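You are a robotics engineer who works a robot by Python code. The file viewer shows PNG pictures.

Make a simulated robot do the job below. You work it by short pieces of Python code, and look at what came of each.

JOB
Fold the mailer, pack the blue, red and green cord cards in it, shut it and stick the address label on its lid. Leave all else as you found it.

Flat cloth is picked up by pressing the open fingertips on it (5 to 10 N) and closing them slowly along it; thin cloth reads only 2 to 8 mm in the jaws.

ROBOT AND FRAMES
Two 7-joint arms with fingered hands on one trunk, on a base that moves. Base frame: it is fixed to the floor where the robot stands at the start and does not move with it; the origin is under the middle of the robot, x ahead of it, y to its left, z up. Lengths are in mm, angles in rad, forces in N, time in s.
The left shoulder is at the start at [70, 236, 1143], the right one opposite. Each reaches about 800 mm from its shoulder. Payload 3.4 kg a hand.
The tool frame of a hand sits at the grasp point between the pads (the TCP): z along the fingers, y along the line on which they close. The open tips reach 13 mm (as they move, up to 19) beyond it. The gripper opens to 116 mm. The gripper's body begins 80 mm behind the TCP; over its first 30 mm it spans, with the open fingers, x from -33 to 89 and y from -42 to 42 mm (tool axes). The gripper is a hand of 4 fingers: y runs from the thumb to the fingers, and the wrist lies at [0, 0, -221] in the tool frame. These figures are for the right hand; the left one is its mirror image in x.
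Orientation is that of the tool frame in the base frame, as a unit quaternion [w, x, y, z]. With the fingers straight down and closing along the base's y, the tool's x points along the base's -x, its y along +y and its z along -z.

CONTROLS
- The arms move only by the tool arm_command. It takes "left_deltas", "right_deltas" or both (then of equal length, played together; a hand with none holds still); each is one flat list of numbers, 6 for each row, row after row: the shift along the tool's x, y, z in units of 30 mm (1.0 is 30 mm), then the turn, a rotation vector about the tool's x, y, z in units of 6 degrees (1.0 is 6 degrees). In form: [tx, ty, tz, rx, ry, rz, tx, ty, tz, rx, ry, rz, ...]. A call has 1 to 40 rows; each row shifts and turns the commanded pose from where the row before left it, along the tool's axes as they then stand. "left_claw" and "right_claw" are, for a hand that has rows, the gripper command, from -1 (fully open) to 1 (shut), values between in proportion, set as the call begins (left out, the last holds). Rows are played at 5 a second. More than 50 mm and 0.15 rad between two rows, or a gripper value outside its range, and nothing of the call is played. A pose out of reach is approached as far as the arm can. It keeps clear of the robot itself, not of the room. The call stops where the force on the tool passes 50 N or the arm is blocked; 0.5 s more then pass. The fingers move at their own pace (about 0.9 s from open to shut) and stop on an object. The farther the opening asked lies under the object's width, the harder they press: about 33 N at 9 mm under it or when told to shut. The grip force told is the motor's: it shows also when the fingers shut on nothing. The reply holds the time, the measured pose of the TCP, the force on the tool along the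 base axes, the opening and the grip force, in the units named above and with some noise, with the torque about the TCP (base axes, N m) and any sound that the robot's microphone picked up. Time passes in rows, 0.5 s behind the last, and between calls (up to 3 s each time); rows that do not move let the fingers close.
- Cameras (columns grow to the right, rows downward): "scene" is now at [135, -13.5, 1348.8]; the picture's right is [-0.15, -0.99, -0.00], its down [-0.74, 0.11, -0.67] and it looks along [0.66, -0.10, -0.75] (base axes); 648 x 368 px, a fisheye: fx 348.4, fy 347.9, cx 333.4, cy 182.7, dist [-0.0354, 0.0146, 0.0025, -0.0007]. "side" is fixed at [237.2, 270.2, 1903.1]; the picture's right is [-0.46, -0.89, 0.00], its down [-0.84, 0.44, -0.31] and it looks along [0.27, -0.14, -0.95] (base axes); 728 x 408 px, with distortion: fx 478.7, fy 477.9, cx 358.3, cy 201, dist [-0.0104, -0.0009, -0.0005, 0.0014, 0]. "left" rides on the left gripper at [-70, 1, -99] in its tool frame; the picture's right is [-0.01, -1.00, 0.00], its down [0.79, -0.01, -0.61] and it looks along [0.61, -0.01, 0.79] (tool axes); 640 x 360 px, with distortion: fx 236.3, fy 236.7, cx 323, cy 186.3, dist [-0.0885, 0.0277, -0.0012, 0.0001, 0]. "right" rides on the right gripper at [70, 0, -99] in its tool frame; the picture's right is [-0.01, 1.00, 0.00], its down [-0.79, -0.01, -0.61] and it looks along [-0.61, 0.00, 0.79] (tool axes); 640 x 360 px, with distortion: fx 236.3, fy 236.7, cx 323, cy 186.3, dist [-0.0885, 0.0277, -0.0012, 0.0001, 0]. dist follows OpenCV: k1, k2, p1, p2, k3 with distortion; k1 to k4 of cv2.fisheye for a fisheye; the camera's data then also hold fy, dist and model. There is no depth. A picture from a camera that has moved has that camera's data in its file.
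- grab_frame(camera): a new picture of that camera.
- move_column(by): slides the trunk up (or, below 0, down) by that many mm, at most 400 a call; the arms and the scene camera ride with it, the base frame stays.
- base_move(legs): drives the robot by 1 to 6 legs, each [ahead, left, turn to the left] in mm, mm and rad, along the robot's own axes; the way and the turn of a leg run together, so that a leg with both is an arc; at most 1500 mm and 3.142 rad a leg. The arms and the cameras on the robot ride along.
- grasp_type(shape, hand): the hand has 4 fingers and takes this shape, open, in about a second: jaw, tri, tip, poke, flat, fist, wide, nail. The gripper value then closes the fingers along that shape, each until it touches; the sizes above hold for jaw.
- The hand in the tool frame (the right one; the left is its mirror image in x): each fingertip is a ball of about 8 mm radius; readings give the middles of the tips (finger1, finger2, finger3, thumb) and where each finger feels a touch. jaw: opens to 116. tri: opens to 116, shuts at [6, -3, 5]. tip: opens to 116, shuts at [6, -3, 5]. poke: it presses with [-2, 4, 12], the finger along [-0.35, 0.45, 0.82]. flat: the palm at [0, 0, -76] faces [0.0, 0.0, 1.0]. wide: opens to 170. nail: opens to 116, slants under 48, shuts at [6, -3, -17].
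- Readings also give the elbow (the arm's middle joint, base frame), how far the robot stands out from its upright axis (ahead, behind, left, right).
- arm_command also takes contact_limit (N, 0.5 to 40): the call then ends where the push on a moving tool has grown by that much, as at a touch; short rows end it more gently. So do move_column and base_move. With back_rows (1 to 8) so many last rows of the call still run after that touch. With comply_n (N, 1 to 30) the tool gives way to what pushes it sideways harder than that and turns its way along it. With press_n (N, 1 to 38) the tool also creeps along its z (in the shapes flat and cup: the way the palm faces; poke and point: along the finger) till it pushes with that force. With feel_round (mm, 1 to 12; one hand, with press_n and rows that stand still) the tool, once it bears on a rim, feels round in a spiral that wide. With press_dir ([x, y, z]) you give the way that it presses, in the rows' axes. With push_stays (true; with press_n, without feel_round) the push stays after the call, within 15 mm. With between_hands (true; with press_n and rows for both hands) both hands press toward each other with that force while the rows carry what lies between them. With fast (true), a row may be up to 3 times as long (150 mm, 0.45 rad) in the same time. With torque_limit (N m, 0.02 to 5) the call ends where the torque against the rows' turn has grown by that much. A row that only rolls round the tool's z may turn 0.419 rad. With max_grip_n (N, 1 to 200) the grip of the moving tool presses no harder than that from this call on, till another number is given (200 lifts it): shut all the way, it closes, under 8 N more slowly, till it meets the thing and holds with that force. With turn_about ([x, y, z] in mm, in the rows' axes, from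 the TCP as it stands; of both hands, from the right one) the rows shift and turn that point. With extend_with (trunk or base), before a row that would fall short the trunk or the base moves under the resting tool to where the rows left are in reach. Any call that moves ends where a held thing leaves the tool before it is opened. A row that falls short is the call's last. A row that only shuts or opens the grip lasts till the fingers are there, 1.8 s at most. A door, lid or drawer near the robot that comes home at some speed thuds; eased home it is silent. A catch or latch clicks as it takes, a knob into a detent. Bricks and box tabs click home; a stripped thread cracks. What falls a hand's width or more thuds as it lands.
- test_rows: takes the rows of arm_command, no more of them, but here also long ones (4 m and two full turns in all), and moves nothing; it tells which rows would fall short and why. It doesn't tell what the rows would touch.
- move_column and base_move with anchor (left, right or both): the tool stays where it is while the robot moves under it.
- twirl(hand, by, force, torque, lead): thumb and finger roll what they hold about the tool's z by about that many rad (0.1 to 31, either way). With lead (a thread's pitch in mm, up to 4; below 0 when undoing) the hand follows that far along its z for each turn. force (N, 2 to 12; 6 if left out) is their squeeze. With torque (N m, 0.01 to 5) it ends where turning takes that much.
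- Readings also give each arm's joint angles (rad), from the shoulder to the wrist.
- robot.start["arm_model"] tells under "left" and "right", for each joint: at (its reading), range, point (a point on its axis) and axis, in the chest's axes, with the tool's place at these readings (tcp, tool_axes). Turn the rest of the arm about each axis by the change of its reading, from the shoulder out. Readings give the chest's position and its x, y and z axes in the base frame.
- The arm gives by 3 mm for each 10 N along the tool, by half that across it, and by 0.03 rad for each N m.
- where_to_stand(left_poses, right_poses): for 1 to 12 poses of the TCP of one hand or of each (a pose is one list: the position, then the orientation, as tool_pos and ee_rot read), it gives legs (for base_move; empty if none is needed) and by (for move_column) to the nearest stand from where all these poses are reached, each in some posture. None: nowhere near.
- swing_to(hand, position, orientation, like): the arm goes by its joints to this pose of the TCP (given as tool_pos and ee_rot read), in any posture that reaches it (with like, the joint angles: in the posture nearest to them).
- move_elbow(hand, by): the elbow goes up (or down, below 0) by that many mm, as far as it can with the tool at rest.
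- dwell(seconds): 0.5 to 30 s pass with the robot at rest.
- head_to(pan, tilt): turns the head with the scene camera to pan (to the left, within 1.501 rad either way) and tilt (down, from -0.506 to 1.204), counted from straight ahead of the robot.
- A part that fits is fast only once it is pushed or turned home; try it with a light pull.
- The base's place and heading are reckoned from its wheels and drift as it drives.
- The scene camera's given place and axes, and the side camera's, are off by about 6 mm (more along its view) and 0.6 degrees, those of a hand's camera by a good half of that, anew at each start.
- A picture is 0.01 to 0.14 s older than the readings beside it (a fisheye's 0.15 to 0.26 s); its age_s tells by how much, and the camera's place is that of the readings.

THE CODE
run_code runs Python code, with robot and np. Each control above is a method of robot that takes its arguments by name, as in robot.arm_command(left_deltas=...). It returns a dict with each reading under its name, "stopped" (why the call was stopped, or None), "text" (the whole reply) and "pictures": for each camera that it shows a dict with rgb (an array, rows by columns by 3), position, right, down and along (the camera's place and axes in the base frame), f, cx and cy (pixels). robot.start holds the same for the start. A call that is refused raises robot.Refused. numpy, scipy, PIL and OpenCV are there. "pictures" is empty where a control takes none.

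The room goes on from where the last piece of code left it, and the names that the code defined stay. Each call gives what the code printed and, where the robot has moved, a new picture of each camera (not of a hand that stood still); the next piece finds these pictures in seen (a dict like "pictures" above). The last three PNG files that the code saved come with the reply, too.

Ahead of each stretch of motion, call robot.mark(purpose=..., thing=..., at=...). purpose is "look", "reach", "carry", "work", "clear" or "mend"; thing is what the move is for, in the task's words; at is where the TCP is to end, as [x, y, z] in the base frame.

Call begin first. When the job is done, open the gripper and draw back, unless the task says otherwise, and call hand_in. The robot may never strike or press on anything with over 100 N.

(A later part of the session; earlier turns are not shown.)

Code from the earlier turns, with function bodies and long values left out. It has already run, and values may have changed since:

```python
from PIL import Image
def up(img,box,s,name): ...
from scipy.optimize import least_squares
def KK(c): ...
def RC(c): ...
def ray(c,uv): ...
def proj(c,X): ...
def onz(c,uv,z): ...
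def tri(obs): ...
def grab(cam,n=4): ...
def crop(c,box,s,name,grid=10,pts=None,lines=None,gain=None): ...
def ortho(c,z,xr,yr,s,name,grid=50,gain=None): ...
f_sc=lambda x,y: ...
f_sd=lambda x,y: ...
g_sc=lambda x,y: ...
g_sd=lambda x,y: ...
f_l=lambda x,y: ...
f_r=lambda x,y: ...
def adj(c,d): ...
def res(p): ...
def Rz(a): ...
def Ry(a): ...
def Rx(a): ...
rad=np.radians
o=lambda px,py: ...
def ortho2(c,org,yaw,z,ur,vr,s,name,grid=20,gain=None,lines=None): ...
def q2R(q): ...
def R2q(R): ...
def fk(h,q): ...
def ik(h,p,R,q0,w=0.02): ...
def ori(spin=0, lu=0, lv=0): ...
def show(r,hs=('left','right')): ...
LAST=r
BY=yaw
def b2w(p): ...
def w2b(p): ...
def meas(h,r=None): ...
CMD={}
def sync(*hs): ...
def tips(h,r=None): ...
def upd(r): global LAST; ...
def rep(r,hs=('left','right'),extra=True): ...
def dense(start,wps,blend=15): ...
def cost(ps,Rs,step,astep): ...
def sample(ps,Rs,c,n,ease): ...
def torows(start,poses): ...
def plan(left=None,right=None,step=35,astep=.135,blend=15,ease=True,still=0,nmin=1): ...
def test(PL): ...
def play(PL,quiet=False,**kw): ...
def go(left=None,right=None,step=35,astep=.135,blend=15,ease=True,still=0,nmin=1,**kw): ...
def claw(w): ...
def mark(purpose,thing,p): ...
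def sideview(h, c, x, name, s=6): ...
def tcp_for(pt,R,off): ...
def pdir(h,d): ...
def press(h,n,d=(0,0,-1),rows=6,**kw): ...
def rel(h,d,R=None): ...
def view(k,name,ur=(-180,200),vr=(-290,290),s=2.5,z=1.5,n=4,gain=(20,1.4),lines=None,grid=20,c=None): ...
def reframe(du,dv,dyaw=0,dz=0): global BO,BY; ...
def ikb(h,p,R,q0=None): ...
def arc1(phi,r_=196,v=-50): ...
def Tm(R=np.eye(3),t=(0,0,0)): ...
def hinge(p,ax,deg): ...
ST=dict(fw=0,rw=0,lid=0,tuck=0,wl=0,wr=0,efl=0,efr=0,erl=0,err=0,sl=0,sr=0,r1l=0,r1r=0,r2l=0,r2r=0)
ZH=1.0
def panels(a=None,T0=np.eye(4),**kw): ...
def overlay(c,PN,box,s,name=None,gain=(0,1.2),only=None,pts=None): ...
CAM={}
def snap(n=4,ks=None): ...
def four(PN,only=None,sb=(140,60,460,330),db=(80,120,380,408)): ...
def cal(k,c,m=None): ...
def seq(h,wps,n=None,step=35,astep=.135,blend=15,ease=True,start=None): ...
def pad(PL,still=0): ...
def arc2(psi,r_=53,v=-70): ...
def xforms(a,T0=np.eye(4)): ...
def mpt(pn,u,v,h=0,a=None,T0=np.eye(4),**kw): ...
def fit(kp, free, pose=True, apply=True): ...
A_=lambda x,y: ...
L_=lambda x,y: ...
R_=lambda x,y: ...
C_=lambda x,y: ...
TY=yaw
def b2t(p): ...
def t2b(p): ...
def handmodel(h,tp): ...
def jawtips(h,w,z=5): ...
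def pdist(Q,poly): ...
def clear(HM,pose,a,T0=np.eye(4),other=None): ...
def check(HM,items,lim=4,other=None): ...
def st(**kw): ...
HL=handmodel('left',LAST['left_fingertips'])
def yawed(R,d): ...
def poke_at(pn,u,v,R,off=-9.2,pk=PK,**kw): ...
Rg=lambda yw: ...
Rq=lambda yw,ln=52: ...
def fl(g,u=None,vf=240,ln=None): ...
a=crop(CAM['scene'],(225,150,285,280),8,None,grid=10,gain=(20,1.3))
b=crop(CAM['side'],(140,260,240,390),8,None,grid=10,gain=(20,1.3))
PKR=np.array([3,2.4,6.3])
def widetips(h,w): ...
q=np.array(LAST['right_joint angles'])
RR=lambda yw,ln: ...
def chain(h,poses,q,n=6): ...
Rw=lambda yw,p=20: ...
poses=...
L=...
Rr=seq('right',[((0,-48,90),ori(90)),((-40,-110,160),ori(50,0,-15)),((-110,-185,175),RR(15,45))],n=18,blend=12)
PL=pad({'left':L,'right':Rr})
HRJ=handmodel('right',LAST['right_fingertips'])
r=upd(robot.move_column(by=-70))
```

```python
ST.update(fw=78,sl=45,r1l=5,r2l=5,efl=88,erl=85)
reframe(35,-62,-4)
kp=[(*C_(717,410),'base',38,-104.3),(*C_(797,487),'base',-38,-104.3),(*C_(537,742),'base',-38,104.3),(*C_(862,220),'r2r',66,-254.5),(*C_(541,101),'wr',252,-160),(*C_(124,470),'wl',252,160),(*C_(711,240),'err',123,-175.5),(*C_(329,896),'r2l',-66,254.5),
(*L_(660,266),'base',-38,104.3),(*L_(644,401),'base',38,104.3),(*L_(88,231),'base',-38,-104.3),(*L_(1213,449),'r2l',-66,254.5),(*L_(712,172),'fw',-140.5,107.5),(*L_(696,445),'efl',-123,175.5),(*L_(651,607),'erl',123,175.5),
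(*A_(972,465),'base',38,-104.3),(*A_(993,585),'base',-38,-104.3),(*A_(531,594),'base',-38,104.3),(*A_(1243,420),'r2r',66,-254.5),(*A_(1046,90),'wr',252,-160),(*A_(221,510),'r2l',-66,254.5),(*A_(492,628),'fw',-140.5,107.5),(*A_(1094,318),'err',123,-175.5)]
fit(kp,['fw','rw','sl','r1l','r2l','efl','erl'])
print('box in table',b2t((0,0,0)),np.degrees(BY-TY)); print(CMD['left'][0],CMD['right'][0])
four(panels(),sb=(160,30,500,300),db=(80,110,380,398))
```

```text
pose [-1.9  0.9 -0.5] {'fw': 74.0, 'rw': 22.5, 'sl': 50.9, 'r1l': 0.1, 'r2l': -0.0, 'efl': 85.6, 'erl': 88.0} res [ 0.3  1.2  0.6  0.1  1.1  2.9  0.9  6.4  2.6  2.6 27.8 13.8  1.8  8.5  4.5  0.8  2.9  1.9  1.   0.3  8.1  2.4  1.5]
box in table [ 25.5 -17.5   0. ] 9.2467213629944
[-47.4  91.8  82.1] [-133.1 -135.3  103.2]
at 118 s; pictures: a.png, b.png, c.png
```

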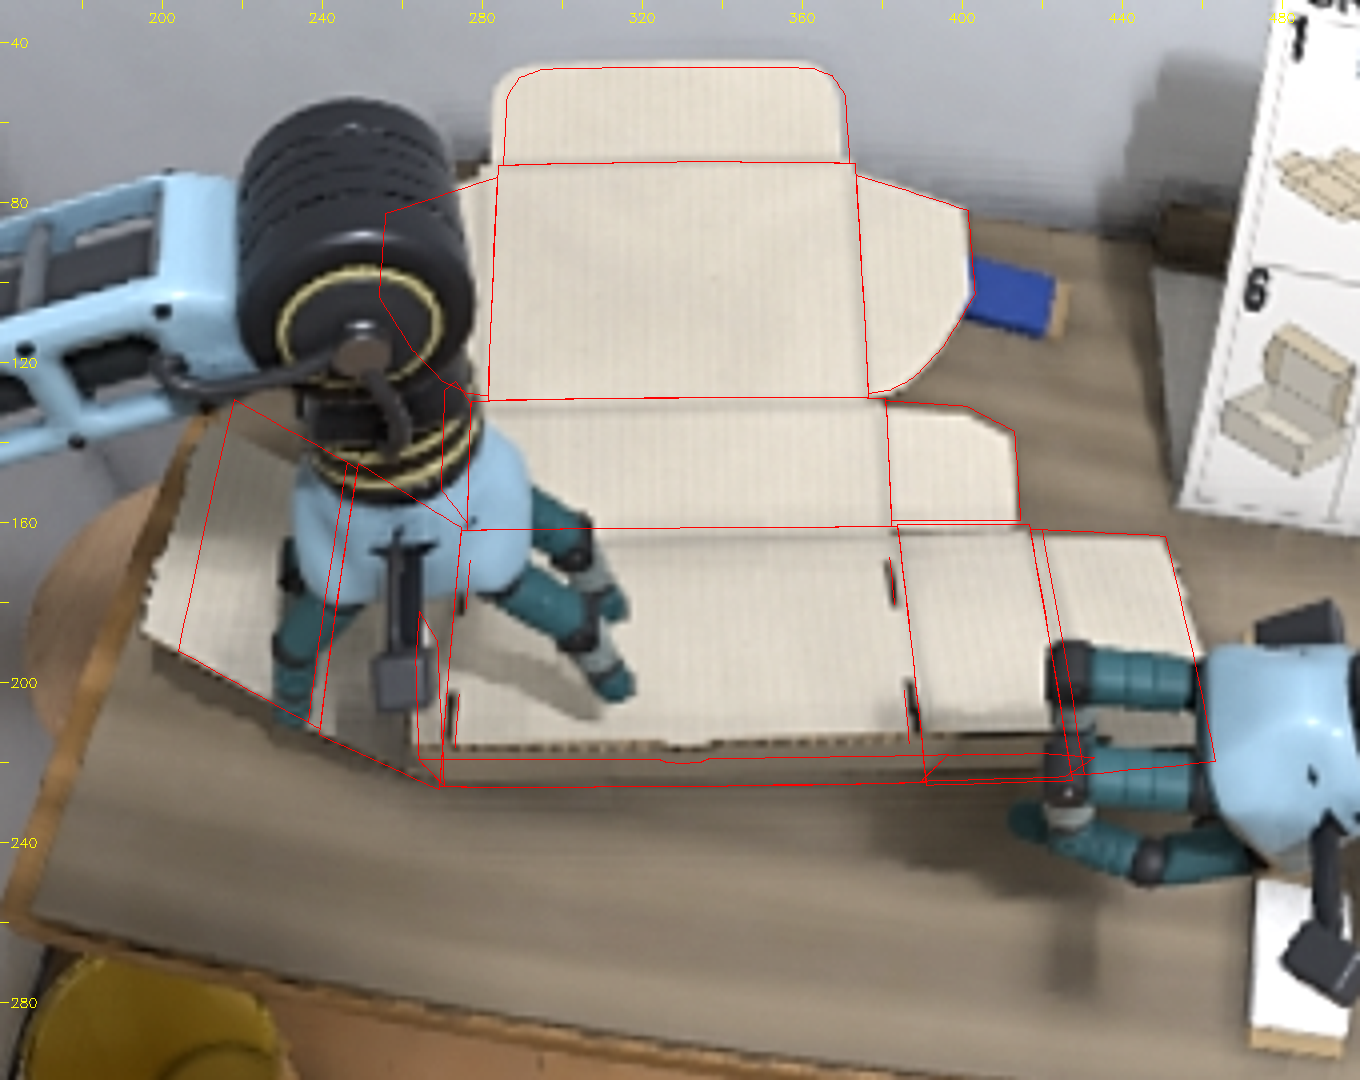

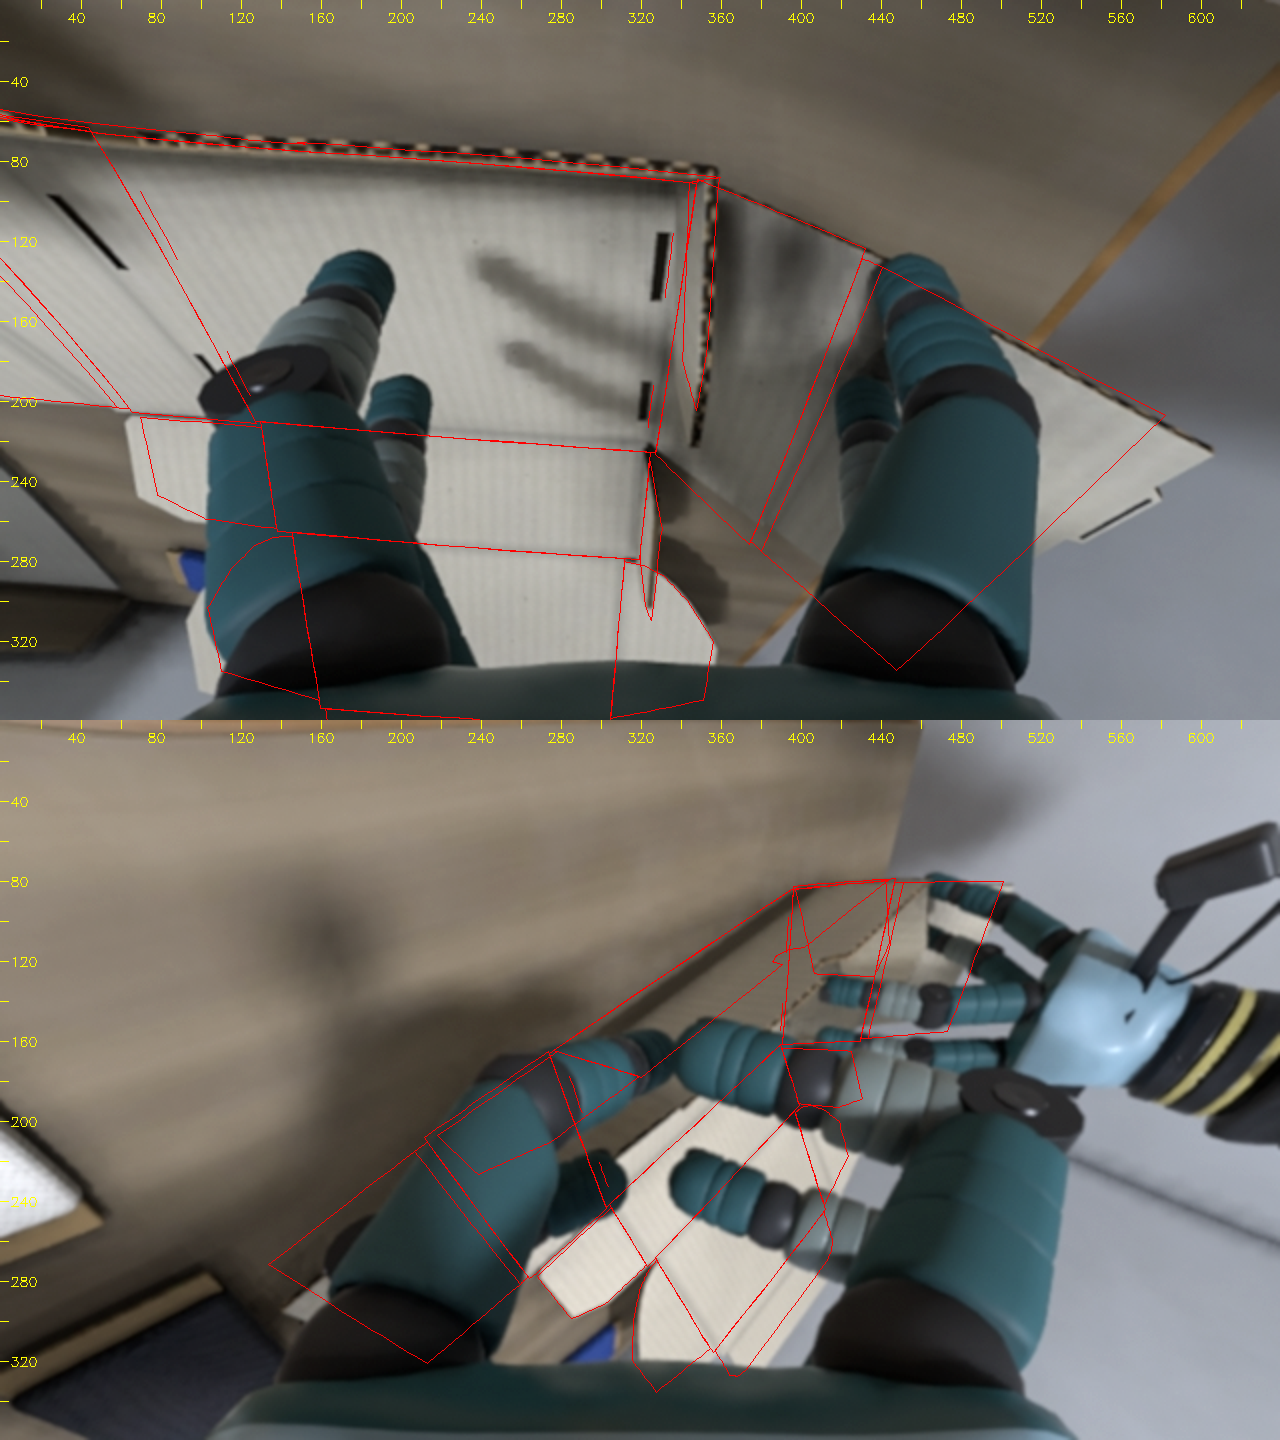

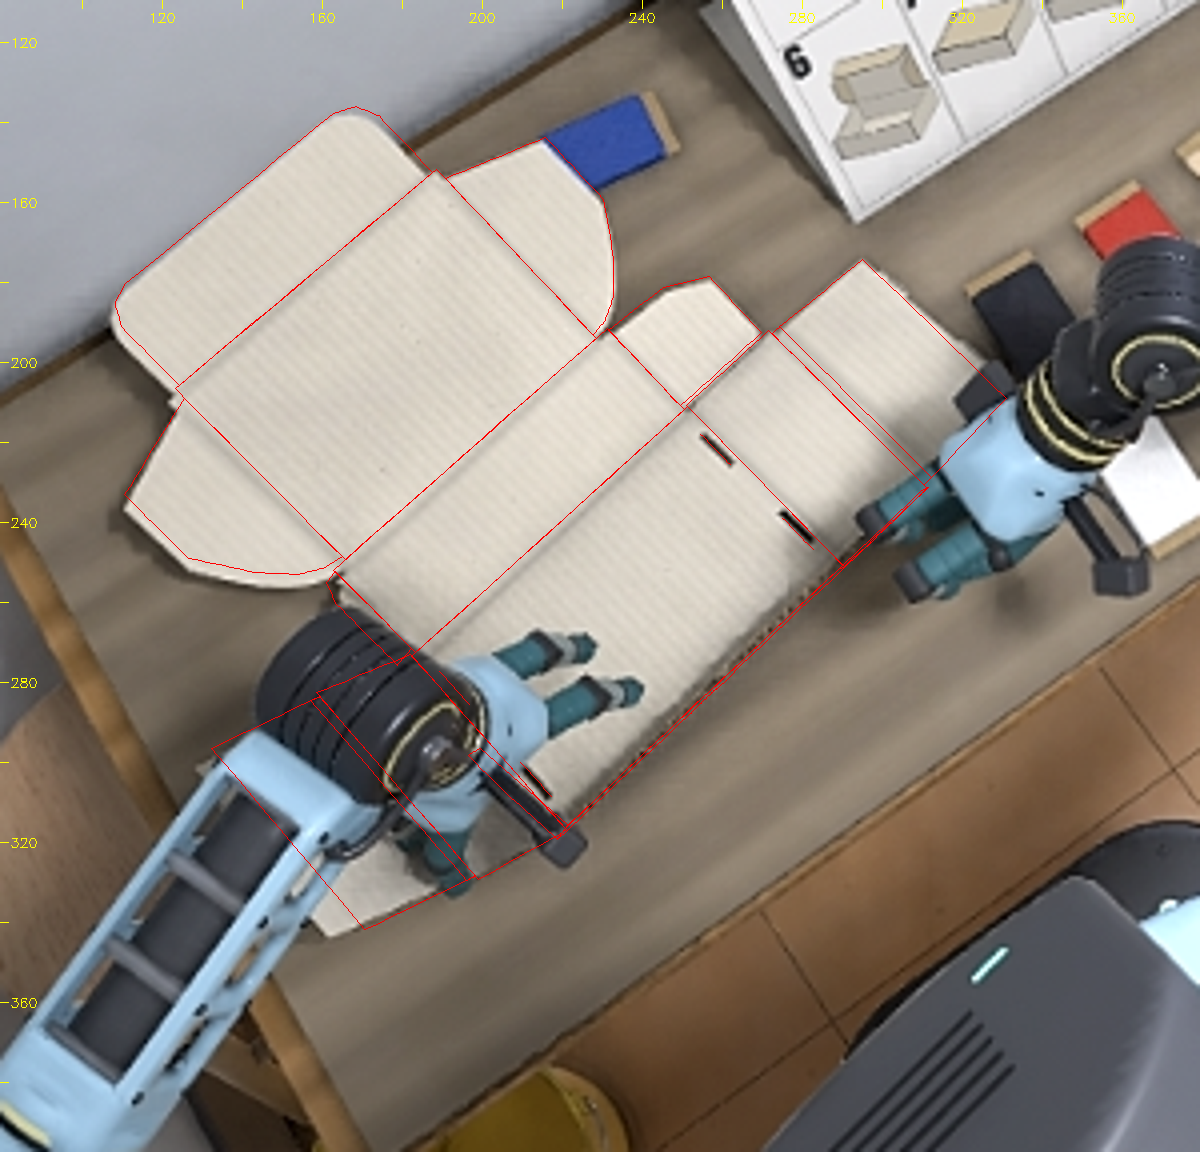

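```python
def fit6(kp,free,apply=True):
    def un(x):
        a=dict(ST); a.update(zip(free,x[6:])); return a,Tm(Rz(rad(x[2])),(x[0],x[1],x[5]))@hinge((71.5,0,1),(0,1,0),x[3])@hinge((0,0,1),(1,0,0),x[4])
    def f(x):
        a,T0=un(x); X=xforms(a,T0); r=[]
        for k,uv,pn,u,v in kp:
            P=b2w((X[pn]@[u,v,ZH,1])[:3]); c=CAM[k]; d=np.linalg.norm(P-c['position'])
            r+=list((proj(c,P)[0]-uv)*d/c['f']/(1+d/500))
        return np.r_[r,x[:5]*1e-3,x[5]*.3,(x[6:]-[ST[n] for n in free])*5e-3]
    s=least_squares(f,np.r_[np.zeros(6),[ST[n] for n in free]],loss='soft_l1')
    print('u v yaw pitch roll z',s.x[:6],dict(zip(free,s.x[6:].round(1).tolist())),'res',np.hypot(*s.fun[:2*len(kp)].reshape(-1,2).T))
    if apply: ST.update(zip(free,s.x[6:])); reframe(*s.x[:3])
    x=s.x.copy(); x[:3]=0; return un(x)[1]
T0=fit6(kp,['fw','rw','sl','r1l','r2l','efl','erl','lid'])
print('box in table',b2t((0,0,0)),np.degrees(BY-TY)); print(CMD['left'][0],CMD['right'][0]); PN=panels(T0=T0); print(b2t(PN['tuck']),b2t(PN['r2r']))
HLJ=handmodel('left',LAST['left_fingertips']); print({k:round(d,1) for k,d in clear(HLJ,meas('left'),ST,T0).items() if d<15})
SB=(160,30,500,300); DB=(80,110,380,398)
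A_=lambda x,y:('scene',(SB[0]+x/4-.5,SB[1]+y/4-.5)); C_=lambda x,y:('side',(DB[0]+x/4-.5,DB[1]+y/4-.5))
_four=four
def four(PN,only=None): _four(PN,only,SB,DB)
four(PN)
```

```text
u v yaw pitch roll z [-8.6 -2.8  1.1 11.2 -0.3  0.2] {'fw': 63.1, 'rw': 34.3, 'sl': 49.9, 'r1l': -10.6, 'r2l': -10.7, 'efl': 86.0, 'erl': 88.4, 'lid': 2.4} res [0.9 0.7 0.5 0.9 1.3 1.4 0.5 1.  1.  1.7 1.8 0.3 1.8 2.4 0.2 1.4 1.7 1.3 1.6 0.4 1.  0.8 0.7]
box in table [ 17.5 -21.7   0. ] 10.36559457232836
[-36.9  95.4  82.1] [-127.  -130.   103.2]
[[290.8 -68.1  88.7]
 [256.2 119.7  87.7]
 [296.6 127.3 107.3]
 [309.3 123.  112.9]
 [315.9 112.  115.1]
 [343.8 -39.4 116. ]
 [341.5 -52.  113.9]
 [331.1 -60.6 108.3]
 [290.8 -68.1  88.7]] [[ -15.  -217.2   29.6]
 [   1.2 -283.4   29.2]
 [ 128.5 -260.1    3.6]
 [ 120.1 -192.5    2.5]
 [ -15.  -217.2   29.6]]
{('f2m', 'sl'): np.float64(10.5), ('f2t', 'sl'): np.float64(-0.7), ('f3m', 'sl'): np.float64(3.8), ('f3t', 'sl'): np.float64(-5.8), ('f2m', 'r1l'): np.float64(6.4), ('f2t', 'r1l'): np.float64(-6.7), ('f3m', 'r1l'): np.float64(1.9), ('f3t', 'r1l'): np.float64(-6.3), ('f2m', 'r2l'): np.float64(5.3), ('f2t', 'r2l'): np.float64(-7.9), ('f3m', 'r2l'): np.float64(1.9), ('f3t', 'r2l'): np.float64(-5.4)}
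at 118 s; pictures: a.png, b.png, c.png
```

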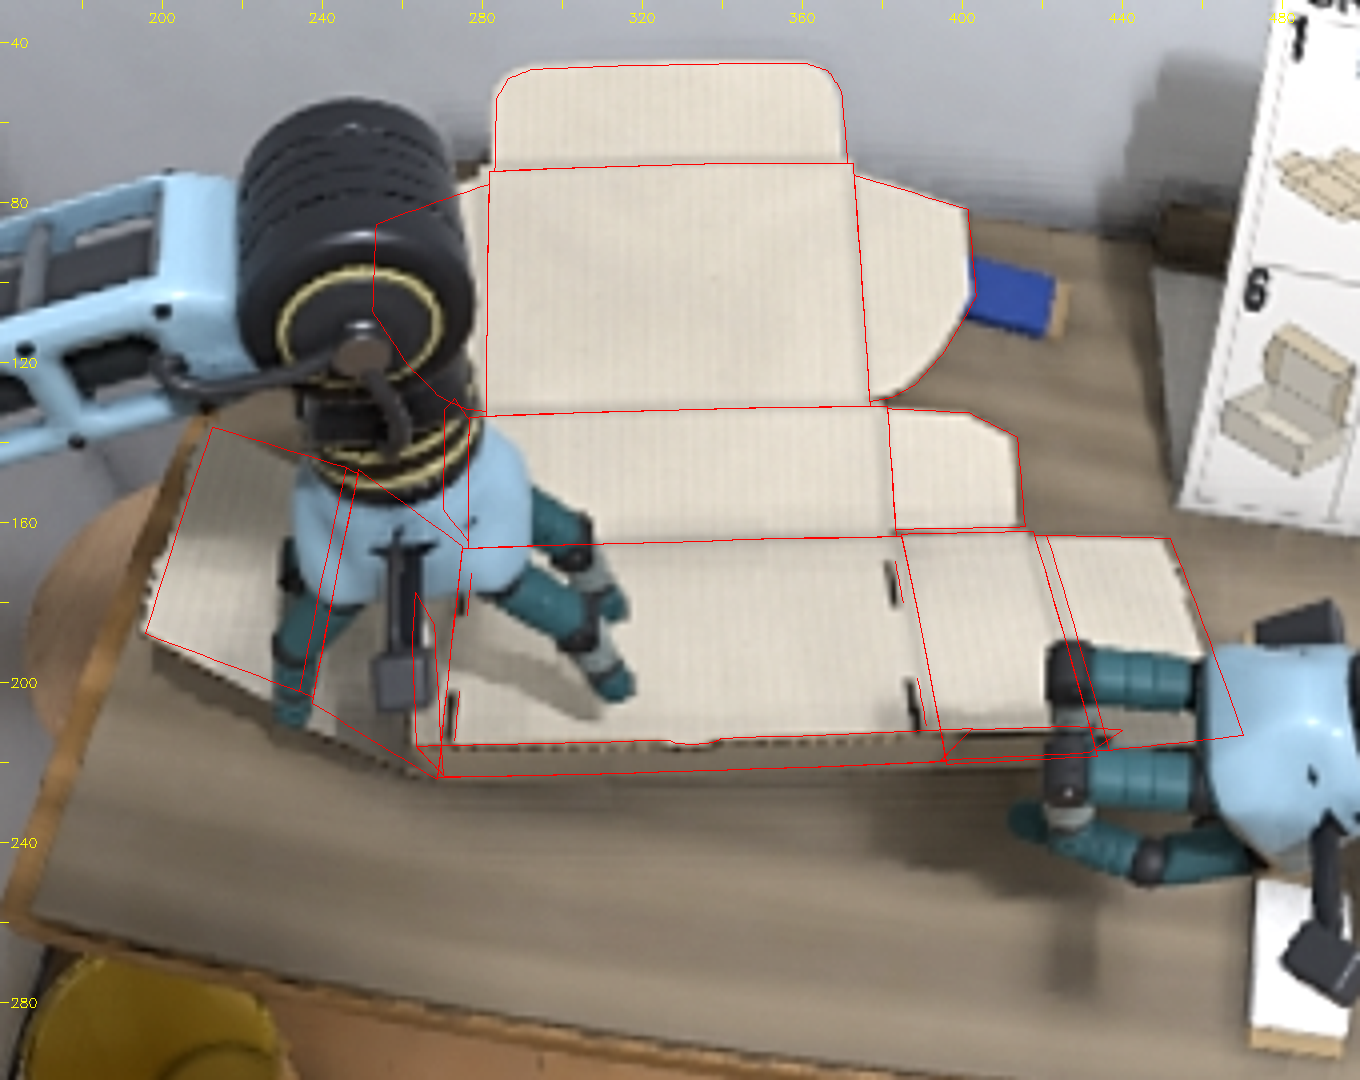

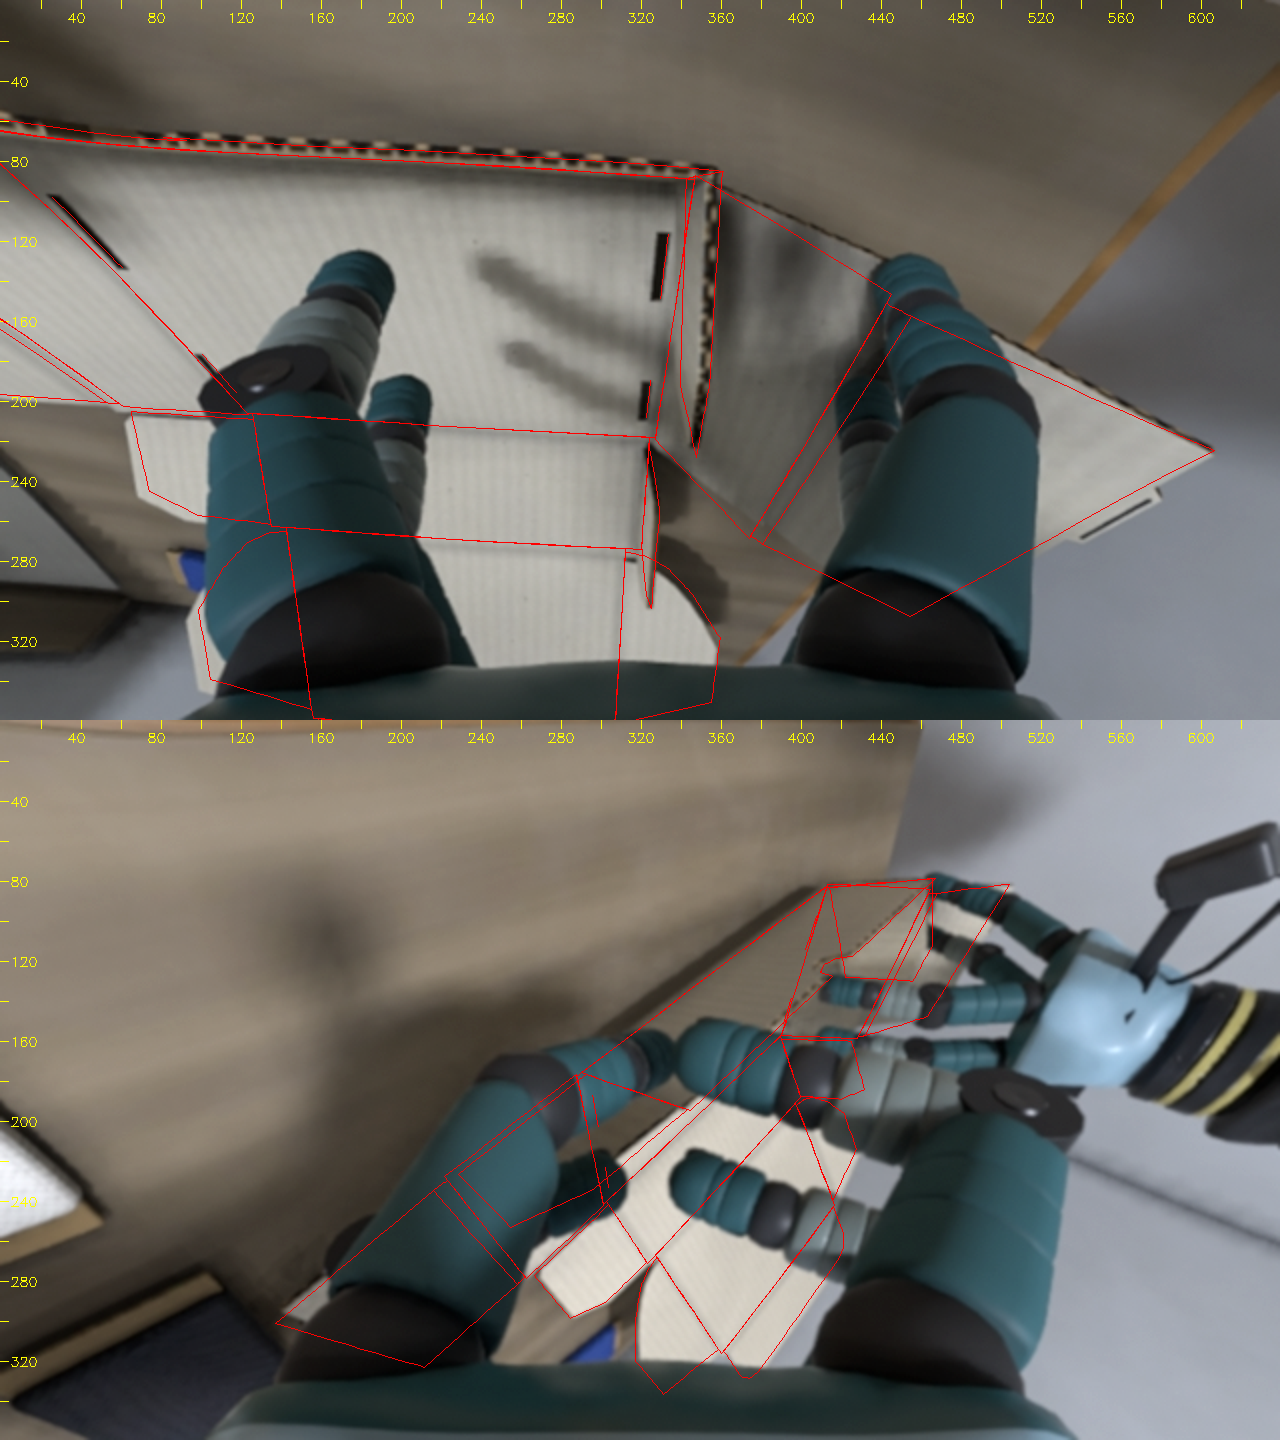

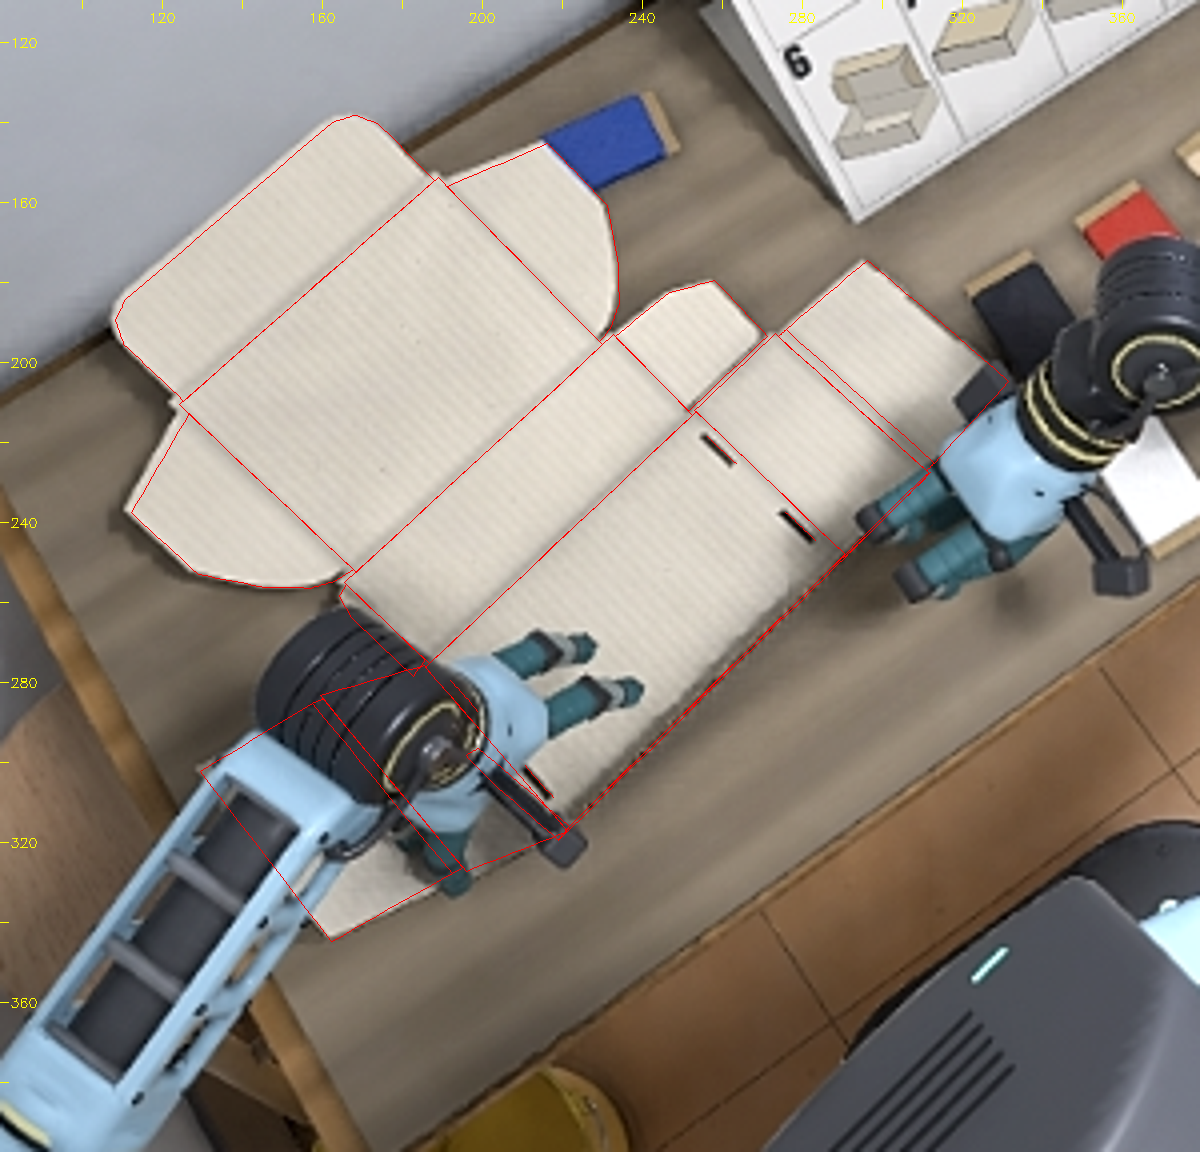

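```python
import inspect
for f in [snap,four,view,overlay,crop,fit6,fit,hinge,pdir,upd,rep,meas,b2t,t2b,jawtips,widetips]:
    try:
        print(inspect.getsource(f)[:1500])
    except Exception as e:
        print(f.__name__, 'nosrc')
snap(2)
four(panels(ST,T0))
```

```text
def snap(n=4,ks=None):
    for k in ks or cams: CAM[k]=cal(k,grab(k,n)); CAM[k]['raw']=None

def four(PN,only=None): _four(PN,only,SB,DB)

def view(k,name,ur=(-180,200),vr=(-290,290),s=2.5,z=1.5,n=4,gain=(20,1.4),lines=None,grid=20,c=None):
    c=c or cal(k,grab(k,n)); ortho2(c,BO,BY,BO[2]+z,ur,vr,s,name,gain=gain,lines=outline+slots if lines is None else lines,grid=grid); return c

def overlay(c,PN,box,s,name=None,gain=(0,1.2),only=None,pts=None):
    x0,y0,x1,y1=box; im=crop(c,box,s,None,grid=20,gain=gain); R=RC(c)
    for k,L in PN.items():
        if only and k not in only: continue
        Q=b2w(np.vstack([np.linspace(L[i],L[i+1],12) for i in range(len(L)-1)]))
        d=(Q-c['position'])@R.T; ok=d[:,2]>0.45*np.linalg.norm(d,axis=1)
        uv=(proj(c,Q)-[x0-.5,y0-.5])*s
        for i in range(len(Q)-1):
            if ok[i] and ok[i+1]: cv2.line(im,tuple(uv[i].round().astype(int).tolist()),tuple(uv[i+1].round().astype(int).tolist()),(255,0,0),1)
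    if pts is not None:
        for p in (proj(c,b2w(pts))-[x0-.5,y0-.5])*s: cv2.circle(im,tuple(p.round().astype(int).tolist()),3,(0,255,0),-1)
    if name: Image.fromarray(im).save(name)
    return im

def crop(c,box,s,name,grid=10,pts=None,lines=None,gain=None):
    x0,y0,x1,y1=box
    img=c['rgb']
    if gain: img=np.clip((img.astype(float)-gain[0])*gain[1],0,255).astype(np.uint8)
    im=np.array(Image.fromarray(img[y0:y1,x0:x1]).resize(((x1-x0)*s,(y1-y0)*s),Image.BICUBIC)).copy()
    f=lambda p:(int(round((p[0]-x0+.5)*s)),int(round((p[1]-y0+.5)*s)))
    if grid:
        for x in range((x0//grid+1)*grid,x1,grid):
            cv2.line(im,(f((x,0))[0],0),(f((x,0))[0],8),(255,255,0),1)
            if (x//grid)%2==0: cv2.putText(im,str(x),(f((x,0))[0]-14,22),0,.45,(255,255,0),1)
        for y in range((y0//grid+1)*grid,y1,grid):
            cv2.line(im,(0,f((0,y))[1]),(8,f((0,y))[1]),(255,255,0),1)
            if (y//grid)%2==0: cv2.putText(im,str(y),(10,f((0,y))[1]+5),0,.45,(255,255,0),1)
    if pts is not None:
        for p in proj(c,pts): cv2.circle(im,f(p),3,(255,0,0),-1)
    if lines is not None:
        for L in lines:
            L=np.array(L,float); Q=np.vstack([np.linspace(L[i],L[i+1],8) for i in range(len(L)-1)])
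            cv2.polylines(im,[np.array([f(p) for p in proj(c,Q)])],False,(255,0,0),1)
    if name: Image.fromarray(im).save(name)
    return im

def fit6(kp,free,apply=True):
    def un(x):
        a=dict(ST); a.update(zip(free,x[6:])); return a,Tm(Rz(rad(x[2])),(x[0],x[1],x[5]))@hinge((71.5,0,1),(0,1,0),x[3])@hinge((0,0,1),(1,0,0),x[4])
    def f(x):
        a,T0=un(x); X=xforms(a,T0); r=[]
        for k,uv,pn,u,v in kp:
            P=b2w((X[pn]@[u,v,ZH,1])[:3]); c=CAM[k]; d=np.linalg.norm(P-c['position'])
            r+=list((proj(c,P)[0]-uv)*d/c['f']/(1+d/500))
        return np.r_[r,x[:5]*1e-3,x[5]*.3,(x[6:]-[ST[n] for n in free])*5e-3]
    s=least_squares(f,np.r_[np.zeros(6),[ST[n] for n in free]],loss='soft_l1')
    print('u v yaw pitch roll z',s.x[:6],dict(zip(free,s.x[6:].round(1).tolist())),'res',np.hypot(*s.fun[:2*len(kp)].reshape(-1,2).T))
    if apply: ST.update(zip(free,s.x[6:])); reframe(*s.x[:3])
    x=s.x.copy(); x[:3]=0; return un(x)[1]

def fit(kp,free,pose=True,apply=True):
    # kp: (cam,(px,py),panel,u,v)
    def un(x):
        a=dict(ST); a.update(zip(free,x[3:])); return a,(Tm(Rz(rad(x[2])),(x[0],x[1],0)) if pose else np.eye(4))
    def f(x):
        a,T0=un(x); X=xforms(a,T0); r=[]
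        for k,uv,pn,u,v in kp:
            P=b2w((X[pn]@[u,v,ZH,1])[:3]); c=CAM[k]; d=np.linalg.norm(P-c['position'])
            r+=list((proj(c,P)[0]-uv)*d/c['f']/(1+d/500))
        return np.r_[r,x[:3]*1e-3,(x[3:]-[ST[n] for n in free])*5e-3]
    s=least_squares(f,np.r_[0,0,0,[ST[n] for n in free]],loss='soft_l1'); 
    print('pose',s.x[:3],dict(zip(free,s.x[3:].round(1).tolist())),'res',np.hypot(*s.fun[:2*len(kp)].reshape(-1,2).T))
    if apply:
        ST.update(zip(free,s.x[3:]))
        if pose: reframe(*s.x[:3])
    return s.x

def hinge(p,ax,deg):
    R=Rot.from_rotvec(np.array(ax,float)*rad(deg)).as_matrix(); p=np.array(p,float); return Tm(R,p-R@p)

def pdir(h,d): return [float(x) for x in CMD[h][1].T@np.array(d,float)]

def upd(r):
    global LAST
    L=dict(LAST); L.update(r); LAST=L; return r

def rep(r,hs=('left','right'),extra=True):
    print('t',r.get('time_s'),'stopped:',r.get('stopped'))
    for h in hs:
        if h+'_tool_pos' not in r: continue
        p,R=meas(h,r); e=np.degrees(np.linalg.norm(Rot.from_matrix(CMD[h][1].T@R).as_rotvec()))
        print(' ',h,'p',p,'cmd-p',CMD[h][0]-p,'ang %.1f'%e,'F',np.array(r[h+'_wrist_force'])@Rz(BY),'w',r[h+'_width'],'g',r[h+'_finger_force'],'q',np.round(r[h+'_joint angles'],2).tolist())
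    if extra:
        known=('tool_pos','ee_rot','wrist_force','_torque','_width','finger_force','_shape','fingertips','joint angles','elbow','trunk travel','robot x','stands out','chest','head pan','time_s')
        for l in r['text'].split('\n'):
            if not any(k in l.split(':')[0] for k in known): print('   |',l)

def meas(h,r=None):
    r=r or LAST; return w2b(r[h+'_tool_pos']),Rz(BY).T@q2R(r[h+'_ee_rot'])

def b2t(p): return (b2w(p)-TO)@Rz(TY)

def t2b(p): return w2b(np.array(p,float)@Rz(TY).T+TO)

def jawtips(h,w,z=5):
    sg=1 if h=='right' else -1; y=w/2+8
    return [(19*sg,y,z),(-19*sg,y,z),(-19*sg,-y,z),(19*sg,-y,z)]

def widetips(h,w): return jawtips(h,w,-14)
at 118 s; pictures: a.png, b.png, c.png
```

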